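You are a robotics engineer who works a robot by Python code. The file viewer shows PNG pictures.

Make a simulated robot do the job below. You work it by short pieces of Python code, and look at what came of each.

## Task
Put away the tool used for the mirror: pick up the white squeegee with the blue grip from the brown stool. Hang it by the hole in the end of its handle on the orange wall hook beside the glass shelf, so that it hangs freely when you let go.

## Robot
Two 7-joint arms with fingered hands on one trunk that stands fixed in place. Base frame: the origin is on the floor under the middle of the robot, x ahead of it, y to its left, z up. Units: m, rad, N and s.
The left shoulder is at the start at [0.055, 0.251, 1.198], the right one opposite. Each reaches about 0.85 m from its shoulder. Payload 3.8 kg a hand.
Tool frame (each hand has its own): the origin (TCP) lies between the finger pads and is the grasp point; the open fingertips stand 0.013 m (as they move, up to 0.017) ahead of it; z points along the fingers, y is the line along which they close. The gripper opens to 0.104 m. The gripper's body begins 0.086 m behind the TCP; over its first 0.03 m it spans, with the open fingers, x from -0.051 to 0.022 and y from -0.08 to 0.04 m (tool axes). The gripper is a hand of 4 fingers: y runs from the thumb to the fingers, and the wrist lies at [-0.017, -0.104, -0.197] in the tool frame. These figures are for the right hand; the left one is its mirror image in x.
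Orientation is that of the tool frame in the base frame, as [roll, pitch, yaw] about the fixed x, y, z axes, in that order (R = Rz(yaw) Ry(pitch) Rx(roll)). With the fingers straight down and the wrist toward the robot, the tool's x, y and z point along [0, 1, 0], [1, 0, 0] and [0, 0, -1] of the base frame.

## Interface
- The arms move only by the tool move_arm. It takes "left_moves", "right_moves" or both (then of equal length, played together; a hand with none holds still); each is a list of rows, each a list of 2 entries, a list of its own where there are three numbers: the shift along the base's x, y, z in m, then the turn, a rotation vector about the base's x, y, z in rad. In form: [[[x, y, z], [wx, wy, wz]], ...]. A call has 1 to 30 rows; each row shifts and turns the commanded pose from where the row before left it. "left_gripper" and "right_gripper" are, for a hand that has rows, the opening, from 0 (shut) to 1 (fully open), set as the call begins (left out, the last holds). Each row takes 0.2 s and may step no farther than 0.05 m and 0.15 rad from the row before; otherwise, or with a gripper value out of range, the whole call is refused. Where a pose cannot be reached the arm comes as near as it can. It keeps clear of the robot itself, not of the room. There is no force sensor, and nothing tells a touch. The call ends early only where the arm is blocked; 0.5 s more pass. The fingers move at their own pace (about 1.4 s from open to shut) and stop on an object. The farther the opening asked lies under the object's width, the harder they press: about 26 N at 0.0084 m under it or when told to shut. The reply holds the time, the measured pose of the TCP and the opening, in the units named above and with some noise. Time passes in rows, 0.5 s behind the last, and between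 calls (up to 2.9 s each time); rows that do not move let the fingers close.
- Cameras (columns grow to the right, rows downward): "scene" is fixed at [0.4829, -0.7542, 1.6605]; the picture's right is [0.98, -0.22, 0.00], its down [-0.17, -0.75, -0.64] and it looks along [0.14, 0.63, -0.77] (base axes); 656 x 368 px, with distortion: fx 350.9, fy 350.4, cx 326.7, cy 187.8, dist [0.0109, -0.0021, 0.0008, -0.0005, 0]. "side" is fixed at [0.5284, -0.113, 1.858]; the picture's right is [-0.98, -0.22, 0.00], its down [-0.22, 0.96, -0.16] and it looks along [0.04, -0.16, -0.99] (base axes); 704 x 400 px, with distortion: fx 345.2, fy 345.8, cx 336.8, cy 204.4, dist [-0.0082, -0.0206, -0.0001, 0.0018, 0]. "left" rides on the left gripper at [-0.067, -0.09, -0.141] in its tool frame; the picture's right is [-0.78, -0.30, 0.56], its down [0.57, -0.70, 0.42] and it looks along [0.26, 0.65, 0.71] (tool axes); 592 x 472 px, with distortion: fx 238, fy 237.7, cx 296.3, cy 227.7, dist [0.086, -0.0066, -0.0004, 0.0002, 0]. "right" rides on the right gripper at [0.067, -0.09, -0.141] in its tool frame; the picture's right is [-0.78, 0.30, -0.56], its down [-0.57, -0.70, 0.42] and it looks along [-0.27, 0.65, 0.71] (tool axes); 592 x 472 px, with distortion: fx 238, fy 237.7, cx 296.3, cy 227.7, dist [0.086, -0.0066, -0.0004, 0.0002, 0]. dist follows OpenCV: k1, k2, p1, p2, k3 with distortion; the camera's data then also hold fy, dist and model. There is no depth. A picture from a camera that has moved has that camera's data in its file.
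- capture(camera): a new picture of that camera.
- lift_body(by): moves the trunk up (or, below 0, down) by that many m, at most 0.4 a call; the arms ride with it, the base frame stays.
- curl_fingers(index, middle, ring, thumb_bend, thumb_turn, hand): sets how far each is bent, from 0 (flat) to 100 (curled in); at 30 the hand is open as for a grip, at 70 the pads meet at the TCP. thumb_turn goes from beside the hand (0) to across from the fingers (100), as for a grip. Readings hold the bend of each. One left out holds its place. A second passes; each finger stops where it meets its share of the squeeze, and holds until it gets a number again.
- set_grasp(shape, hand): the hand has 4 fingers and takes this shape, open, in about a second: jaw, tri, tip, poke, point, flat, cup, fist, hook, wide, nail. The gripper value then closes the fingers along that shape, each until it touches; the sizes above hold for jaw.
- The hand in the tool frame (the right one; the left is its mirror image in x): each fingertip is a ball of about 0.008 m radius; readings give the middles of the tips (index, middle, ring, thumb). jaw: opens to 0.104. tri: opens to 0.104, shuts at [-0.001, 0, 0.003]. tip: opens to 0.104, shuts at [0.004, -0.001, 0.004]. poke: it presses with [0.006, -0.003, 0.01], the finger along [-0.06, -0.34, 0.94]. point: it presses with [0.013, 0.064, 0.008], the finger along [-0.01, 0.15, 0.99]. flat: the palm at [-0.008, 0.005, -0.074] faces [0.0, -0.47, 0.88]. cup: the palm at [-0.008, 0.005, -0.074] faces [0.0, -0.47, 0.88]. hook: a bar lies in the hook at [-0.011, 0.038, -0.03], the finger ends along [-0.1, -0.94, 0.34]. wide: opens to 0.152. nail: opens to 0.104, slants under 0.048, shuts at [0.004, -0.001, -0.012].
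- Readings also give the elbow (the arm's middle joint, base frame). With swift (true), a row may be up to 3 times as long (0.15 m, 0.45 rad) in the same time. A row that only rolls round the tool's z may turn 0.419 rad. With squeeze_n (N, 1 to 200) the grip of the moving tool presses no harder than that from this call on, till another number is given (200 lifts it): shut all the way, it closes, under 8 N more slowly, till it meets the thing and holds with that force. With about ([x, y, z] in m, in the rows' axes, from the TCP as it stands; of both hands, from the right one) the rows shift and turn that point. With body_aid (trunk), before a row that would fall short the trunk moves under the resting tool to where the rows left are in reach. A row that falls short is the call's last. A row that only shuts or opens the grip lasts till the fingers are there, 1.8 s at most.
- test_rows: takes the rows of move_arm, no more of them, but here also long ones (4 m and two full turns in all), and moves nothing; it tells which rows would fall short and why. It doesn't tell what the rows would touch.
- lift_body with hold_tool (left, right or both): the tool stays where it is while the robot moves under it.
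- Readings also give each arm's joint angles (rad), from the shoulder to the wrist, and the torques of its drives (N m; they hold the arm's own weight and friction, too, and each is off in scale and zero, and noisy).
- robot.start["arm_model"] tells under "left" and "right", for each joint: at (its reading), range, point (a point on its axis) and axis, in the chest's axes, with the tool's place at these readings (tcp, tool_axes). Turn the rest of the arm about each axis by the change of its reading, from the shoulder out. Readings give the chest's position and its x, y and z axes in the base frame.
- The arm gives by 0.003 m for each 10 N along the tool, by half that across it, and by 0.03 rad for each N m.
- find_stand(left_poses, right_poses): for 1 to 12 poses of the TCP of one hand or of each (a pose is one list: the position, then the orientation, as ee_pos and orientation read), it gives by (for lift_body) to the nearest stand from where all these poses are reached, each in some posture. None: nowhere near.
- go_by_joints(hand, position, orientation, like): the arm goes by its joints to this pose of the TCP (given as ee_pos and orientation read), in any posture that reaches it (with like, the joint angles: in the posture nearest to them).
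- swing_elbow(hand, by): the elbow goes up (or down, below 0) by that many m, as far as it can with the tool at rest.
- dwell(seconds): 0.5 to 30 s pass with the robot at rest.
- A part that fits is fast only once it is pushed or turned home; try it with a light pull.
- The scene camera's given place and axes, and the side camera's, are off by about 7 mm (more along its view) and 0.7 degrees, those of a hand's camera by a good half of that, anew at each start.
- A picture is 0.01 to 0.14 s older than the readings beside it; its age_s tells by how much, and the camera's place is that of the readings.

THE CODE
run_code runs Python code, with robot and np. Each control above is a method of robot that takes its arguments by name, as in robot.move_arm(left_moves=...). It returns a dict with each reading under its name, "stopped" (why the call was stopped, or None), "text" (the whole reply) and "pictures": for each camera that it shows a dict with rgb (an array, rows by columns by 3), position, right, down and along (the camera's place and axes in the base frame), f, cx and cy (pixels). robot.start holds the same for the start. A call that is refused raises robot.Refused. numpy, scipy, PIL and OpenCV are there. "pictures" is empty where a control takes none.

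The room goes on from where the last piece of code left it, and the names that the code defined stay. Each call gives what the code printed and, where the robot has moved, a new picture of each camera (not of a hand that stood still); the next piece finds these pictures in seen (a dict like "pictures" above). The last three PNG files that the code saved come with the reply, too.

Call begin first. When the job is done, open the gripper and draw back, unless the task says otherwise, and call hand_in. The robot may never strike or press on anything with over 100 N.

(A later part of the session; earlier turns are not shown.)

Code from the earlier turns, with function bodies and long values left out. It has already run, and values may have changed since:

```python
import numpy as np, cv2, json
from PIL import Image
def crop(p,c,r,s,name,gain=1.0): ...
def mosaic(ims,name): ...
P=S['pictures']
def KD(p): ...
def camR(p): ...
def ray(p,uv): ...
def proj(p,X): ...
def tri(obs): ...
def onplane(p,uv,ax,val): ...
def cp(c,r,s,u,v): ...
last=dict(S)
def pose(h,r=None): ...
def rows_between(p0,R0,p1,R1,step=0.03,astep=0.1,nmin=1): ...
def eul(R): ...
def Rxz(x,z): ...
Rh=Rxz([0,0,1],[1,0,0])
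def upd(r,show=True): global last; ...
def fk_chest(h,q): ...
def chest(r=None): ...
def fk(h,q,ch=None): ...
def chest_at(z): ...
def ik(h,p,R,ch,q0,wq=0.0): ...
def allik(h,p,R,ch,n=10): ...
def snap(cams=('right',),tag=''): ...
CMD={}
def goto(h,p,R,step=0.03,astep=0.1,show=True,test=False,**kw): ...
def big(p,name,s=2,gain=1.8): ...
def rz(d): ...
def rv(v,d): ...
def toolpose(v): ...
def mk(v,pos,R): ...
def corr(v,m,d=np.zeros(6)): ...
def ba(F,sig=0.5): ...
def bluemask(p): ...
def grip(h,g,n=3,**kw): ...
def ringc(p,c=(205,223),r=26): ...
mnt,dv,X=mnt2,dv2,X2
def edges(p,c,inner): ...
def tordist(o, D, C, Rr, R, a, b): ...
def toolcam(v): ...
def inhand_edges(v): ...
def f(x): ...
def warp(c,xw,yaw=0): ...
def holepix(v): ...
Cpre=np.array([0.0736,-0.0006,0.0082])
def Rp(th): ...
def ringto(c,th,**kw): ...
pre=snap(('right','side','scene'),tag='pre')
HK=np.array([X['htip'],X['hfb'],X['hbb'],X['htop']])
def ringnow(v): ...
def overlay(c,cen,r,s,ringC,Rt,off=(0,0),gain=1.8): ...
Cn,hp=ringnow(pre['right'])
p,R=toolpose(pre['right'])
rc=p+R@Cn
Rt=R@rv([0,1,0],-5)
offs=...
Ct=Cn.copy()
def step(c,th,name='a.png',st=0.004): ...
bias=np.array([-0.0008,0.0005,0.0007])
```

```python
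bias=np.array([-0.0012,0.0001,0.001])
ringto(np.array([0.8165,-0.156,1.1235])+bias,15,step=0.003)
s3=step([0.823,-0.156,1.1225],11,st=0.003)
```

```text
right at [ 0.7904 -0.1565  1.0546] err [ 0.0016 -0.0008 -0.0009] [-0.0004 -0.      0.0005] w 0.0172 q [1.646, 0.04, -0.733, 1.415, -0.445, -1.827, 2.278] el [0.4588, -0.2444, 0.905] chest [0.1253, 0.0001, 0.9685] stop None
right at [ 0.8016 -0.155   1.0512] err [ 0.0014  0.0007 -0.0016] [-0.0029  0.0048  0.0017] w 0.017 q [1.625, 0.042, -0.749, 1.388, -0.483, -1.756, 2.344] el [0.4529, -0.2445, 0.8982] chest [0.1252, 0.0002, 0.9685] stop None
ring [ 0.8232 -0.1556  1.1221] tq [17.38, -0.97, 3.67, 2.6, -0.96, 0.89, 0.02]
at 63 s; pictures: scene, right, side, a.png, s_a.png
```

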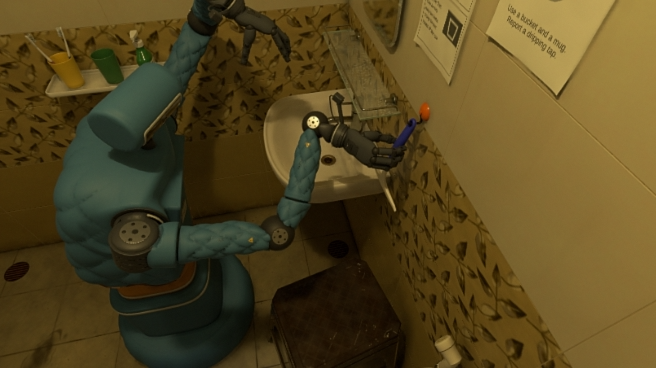

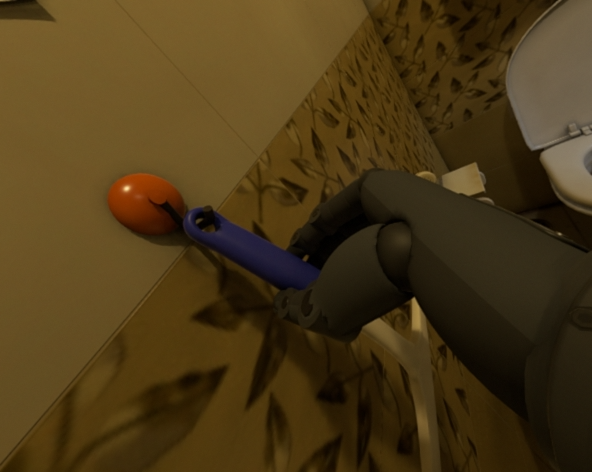

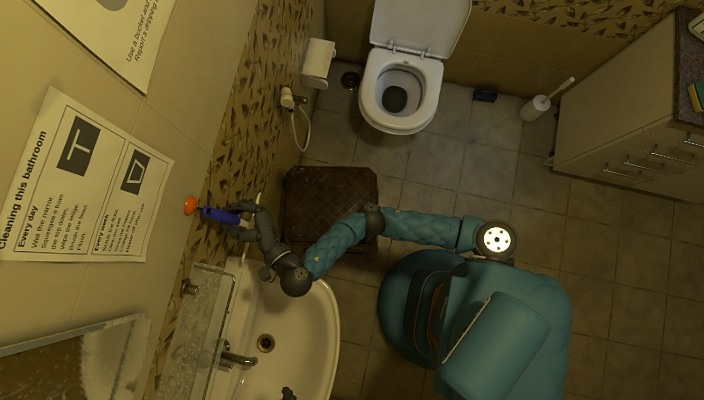

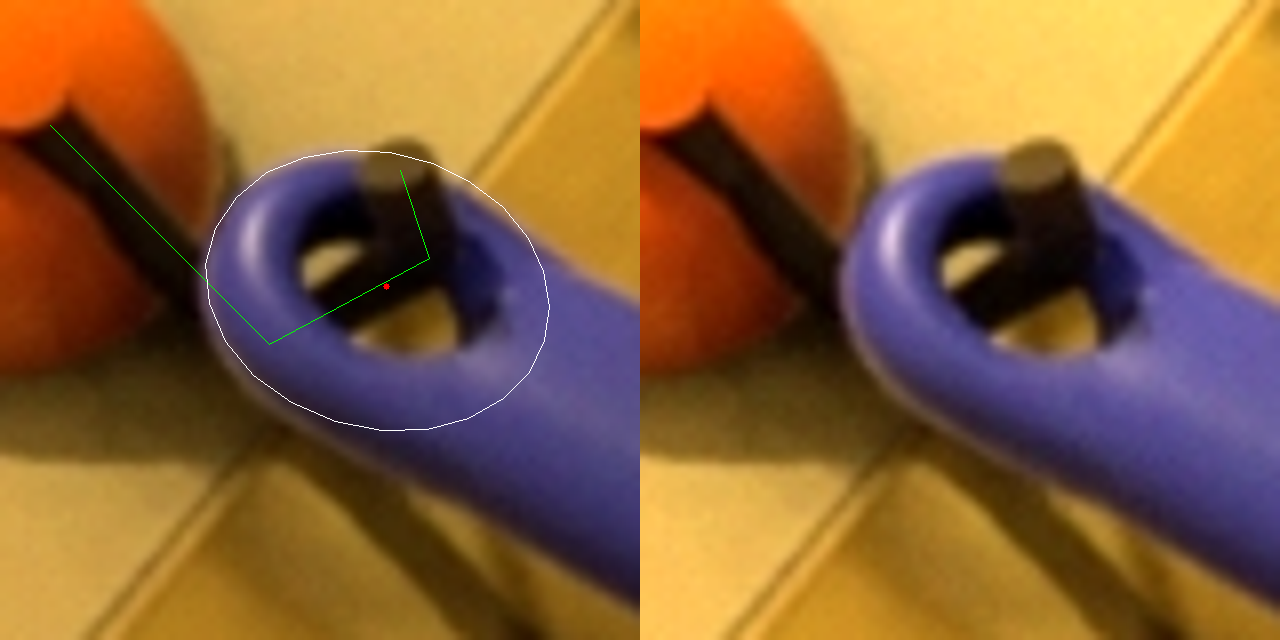

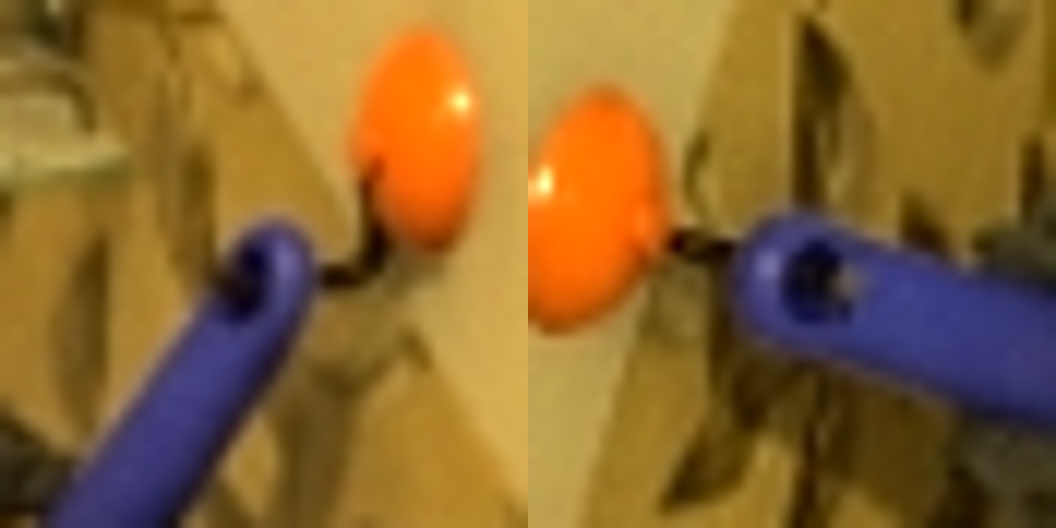

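```python
ringto(np.array([0.826,-0.156,1.1225])+bias,6,step=0.003,astep=0.02)
s4=step([0.828,-0.156,1.1218],1,st=0.003)
```

```text
right at [ 0.8107 -0.1566  1.0498] err [ 0.0013 -0.0009 -0.0014] [-0.0054  0.0049  0.0017] w 0.0169 q [1.599, 0.052, -0.768, 1.374, -0.539, -1.684, 2.426] el [0.4504, -0.2483, 0.8931] chest [0.1253, 0.0002, 0.9685] stop None
right at [ 0.819  -0.1554  1.0467] err [ 0.0012  0.0003 -0.0027] [-0.0017  0.0003  0.0014] w 0.017 q [1.576, 0.054, -0.787, 1.344, -0.599, -1.613, 2.524] el [0.4516, -0.2445, 0.8827] chest [0.1253, 0.0002, 0.9685] stop None
ring [ 0.8277 -0.1557  1.1214] tq [17.45, -0.74, 4.16, 2.93, -0.93, 0.84, -0.03]
at 65 s; pictures: scene, right, side, a.png, s_a.png
```

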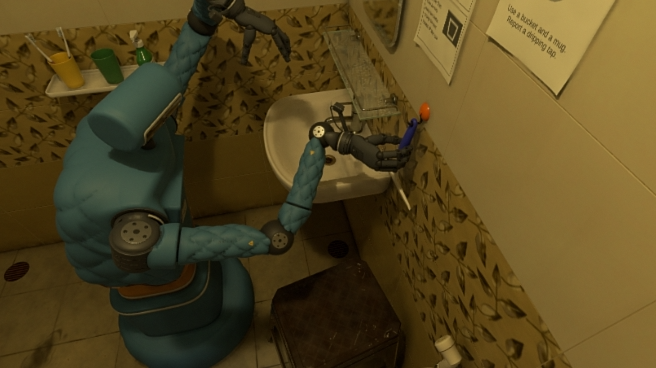

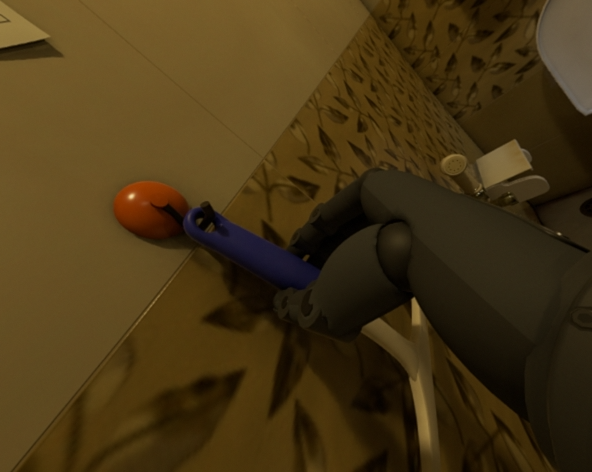

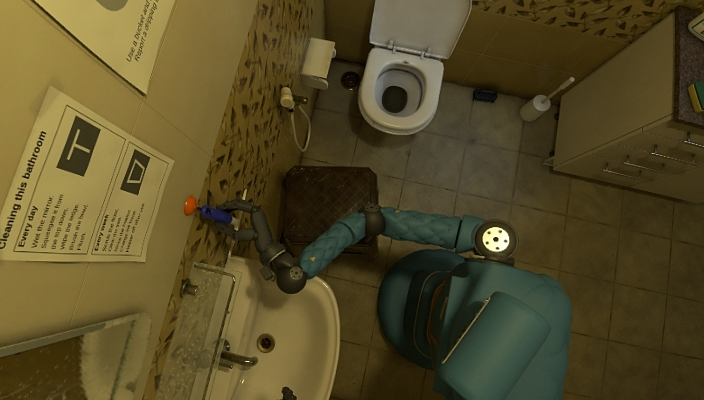

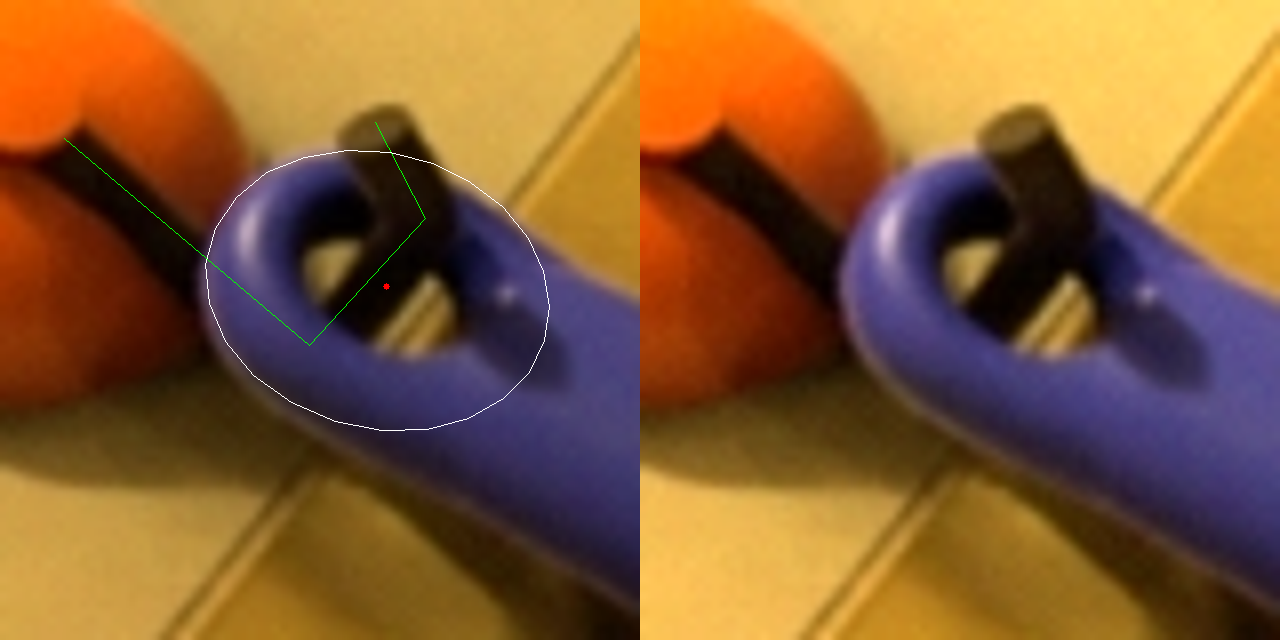

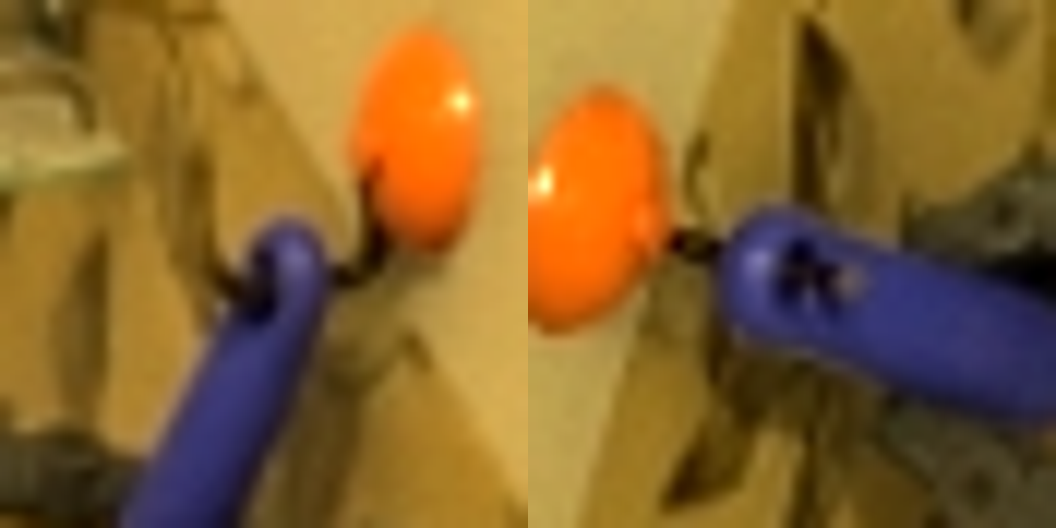

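```python
ringto(np.array([0.828,-0.156,1.119])+bias,1,step=0.0015)
a=snap(tag='seat')['right']
grip('right',0.0,n=3,squeeze_n=4)
grip('right',0.30,n=5)
b=snap(tag='open')['right']
grip('right',0.6,n=5)
c=snap(tag='open')['right']
mosaic([crop(v,(200,228),40,6,None,2.6) for v in(a,b,c)],'a.png')
```

```text
right at [ 0.8184 -0.156   1.047 ] err [ 0.0006 -0.0003  0.0004] [ 0.     -0.0017  0.0024] w 0.0171 q [1.573, 0.054, -0.787, 1.34, -0.602, -1.609, 2.529] el [0.4516, -0.2468, 0.8827] chest [0.1249, 0.0002, 0.9686] stop None
w 0.0179 [64.0, 64.0, 65.0, 61.0, 100.0] [[0.0081, 0.0149, 0.0032], [-0.0109, 0.015, 0.0043], [-0.0314, 0.0146, 0.0002], [0.0007, -0.0213, 0.0029]] [0.8185, -0.1563, 1.0468] None
w 0.0299 [58.0, 58.0, 59.0, 59.0, 100.0] [[0.0093, 0.0225, 0.0039], [-0.0113, 0.0228, 0.0041], [-0.031, 0.0235, 0.0003], [-0.0001, -0.0254, 0.0033]] [0.818, -0.1551, 1.045] None
w 0.0645 [46.0, 46.0, 46.0, 45.0, 99.0] [[0.0101, 0.0393, 0.004], [-0.0113, 0.039, 0.0039], [-0.0331, 0.0391, -0.0001], [0.0007, -0.0405, 0.0031]] [0.818, -0.155, 1.045] None
at 71 s; pictures: scene, right, side, a.png
```

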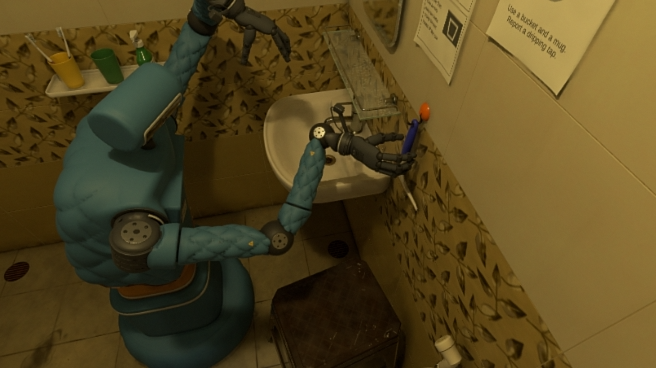

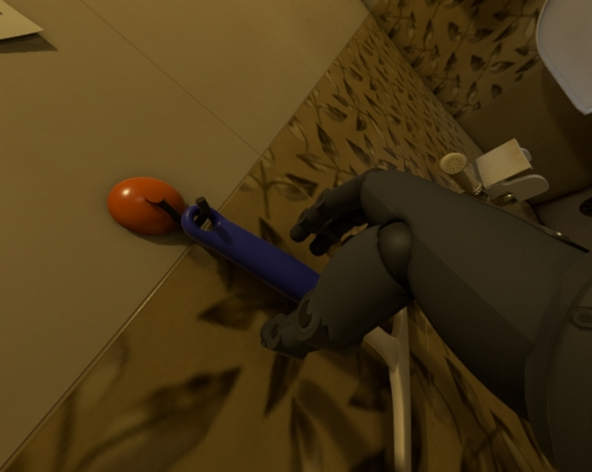

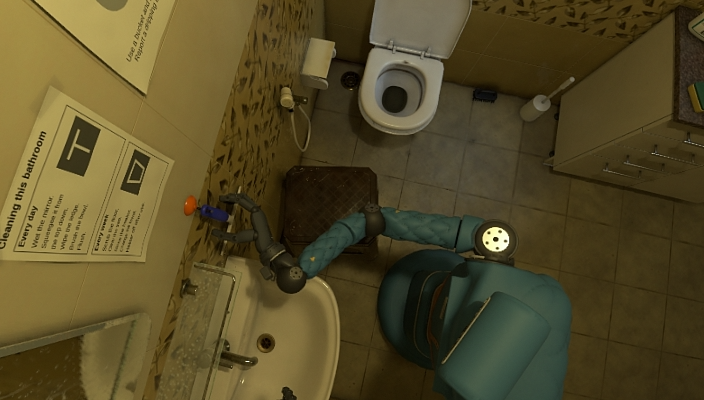

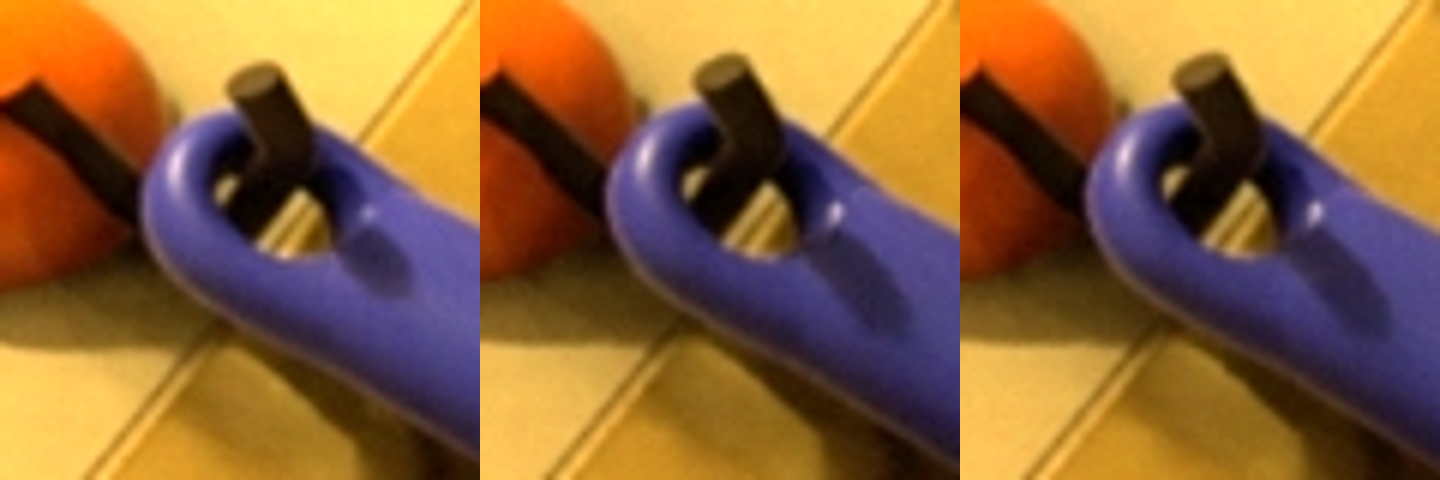

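```python
p,R=CMD['right']
goto('right',p+[-0.06,0,0],R,step=0.01)
goto('right',[0.70,-0.17,1.03],Rh,step=0.015,right_gripper=1.0,squeeze_n=200)
s5=snap(('right','side','scene'),tag='end')
upd(robot.dwell(seconds=6),False)
s6=snap(('right','side','scene'),tag='end')
big(s6['right'],'a.png')
mosaic([crop(s['scene'],(410,160),(40,65),5,None,1.8) for s in(s5,s6)]+[crop(s6['side'],(220,220),(50,65),5,None,1.8)],'b.png')
c=proj(corr(s6['right'],mnt),[0.828,-0.156,1.12])[0]
mosaic([crop(s['right'],c,30,9,None,2.4) for s in(s5,s6)],'c.png')
```

```text
right at [ 0.7589 -0.1583  1.0439] err [ 0.0011 -0.0026 -0.0027] [ 0.0014  0.0043 -0.0044] w 0.0645 q [1.504, 0.12, -0.817, 1.634, -0.611, -1.796, 2.442] el [0.4434, -0.2691, 0.8598] chest [0.125, 0.0001, 0.9685] stop None
right at [ 0.6993 -0.1715  1.029 ] err [-0.0007 -0.0015 -0.001 ] [-0.0058  0.0035  0.0034] w 0.1025 q [1.407, 0.204, -0.843, 1.913, -0.663, -1.925, 2.384] el [0.4301, -0.2943, 0.8301] chest [0.1248, -0.0001, 0.9688] stop None
at 80 s; pictures: scene, right, side, a.png, b.png, c.png
```

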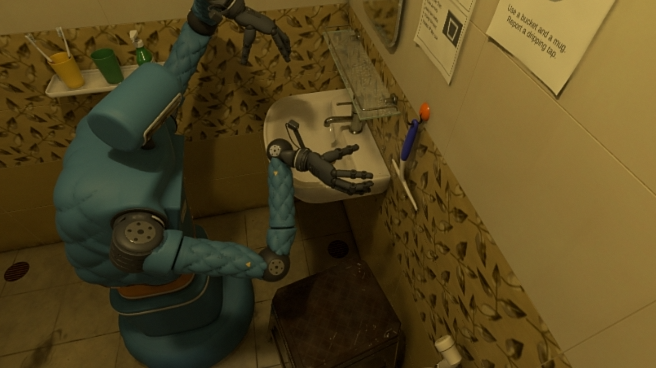

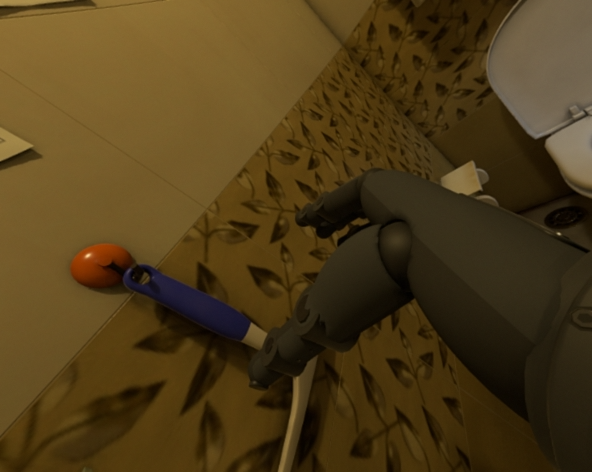

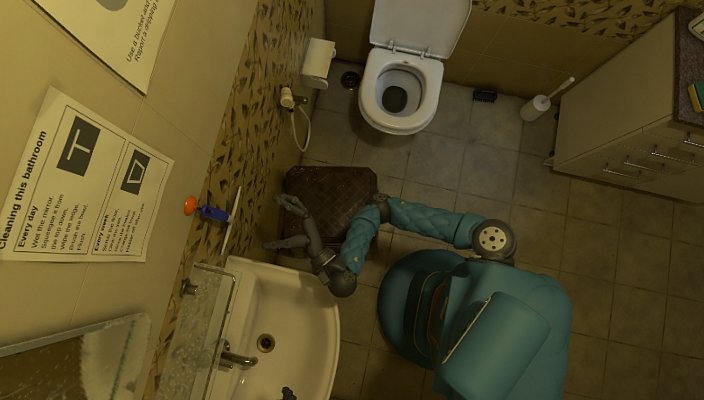

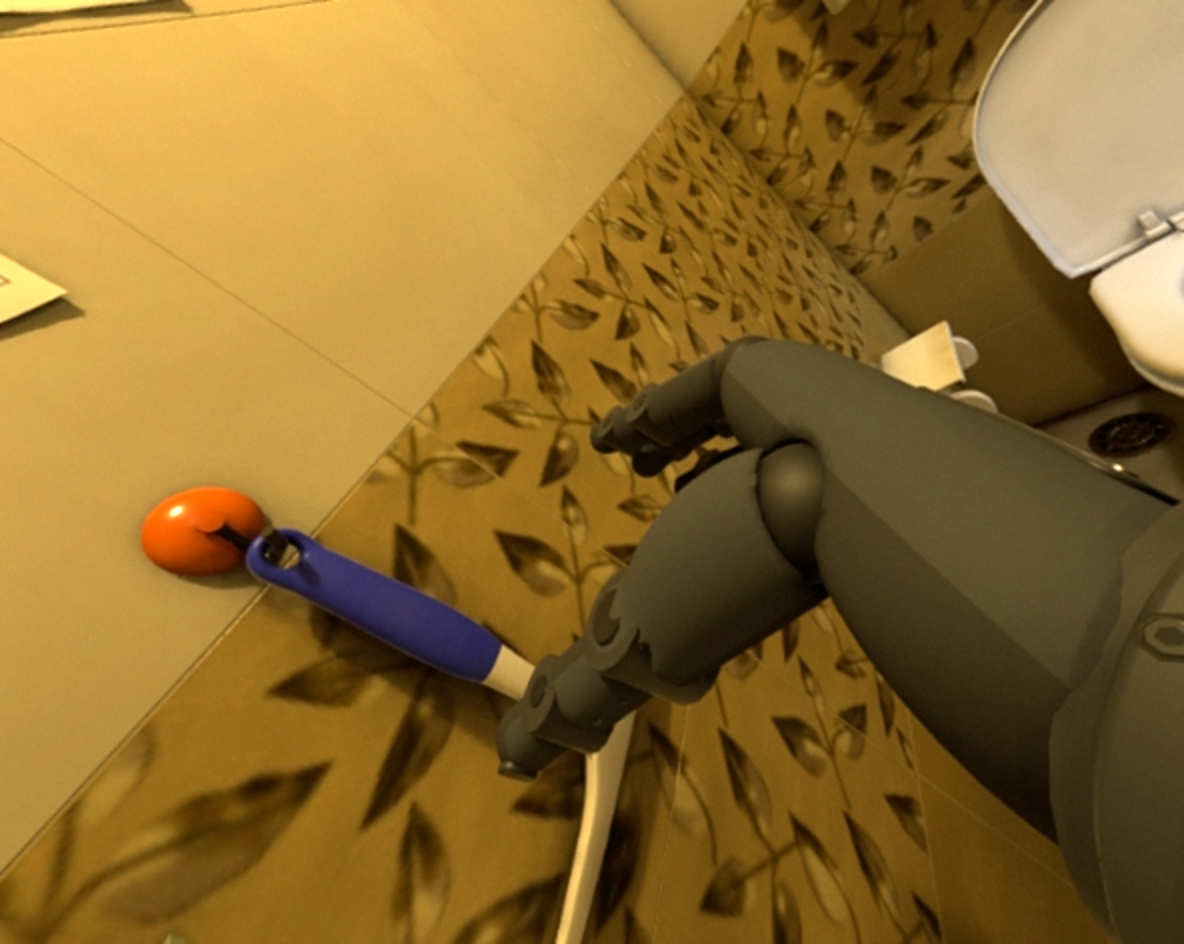

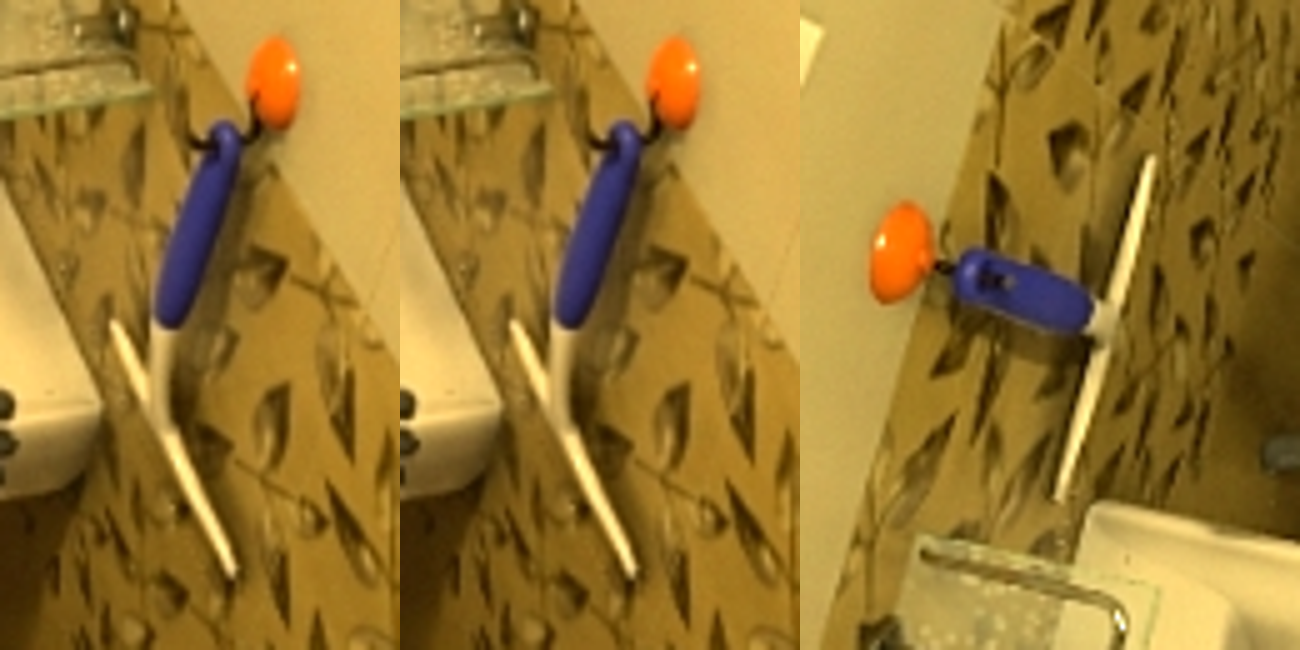

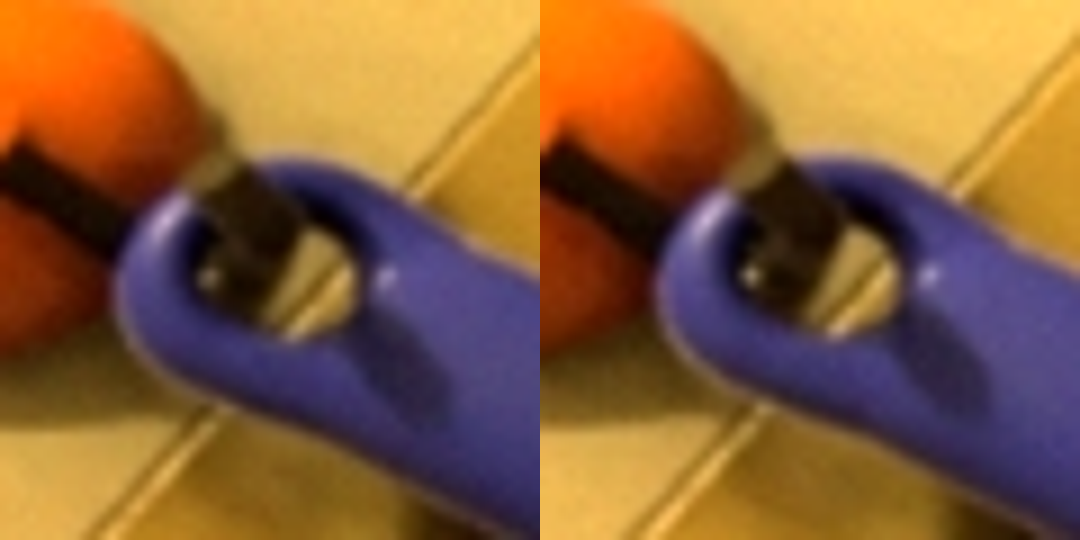

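```python
goto('right',[0.66,-0.30,0.98],Rh,step=0.02)
upd(robot.dwell(seconds=5),False)
s7=snap(('side','scene'),tag='end')
def ob(c,k,uv): return (c,np.array(uv)-offs[k])
print('blade tips',tri([ob(s6['scene'],'scene',cp((410,160),(40,65),5,232,572)),ob(s6['side'],'side',cp((220,220),(50,65),5,352,158))]),
 tri([ob(s6['scene'],'scene',cp((410,160),(40,65),5,115,323)),ob(s6['side'],'side',cp((220,220),(50,65),5,259,497))]))
mosaic([big(P['side'],None,1,1.5),big(s7['side'],None,1,1.5)],'a.png')
mosaic([crop(s['scene'],(410,160),(40,65),5,None,1.8) for s in(s6,s7)],'b.png')
```

```text
right at [ 0.6593 -0.3017  0.9783] err [-0.0007 -0.0017 -0.0017] [-0.0038  0.0005  0.0034] w 0.1025 q [0.988, 0.389, -0.457, 2.239, -0.658, -1.676, 2.234] el [0.3474, -0.3594, 0.7437] chest [0.1239, 0.0003, 0.9692] stop None
blade tips (array([ 0.8364, -0.2553,  0.9088]), [0.0005, 0.0005]) (array([ 0.8381, -0.0618,  0.9073]), [0.0017, 0.0017])
at 87 s; pictures: scene, right, side, a.png, b.png
```

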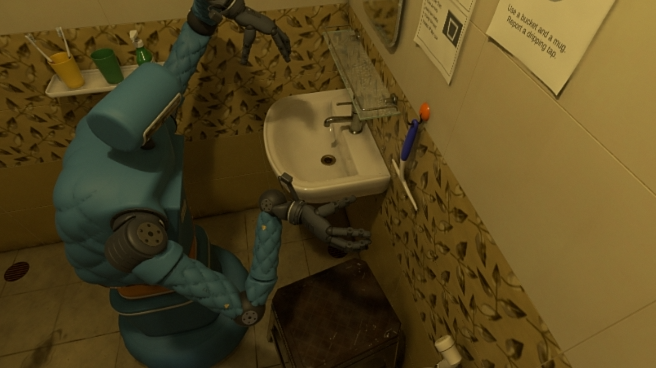

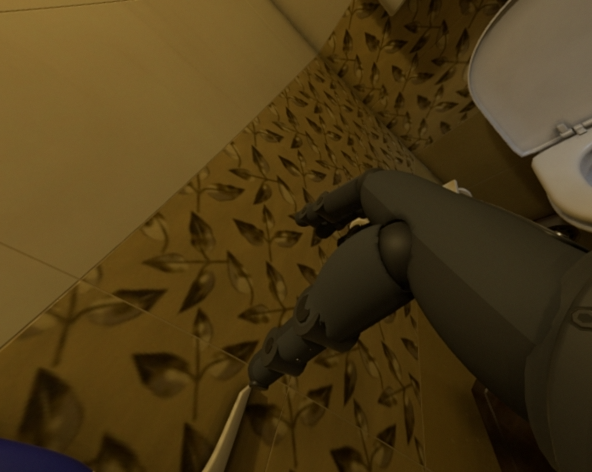

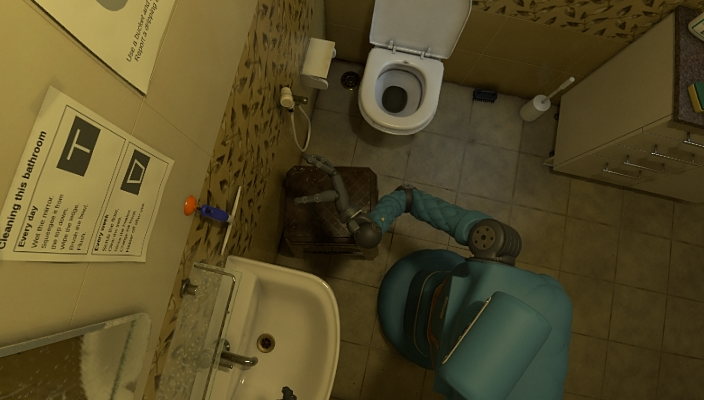

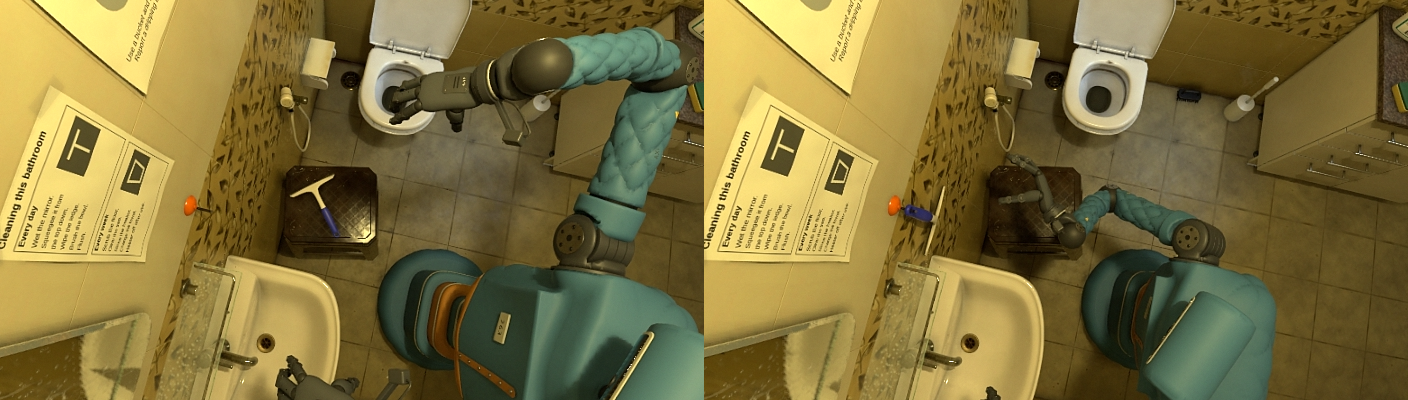

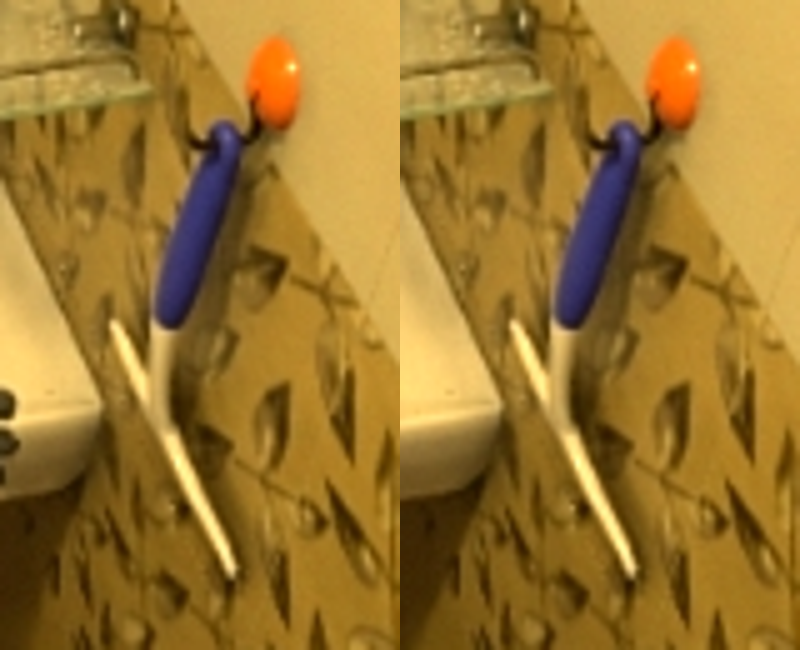

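Request:
hand_in()

```text
Handed in.
```

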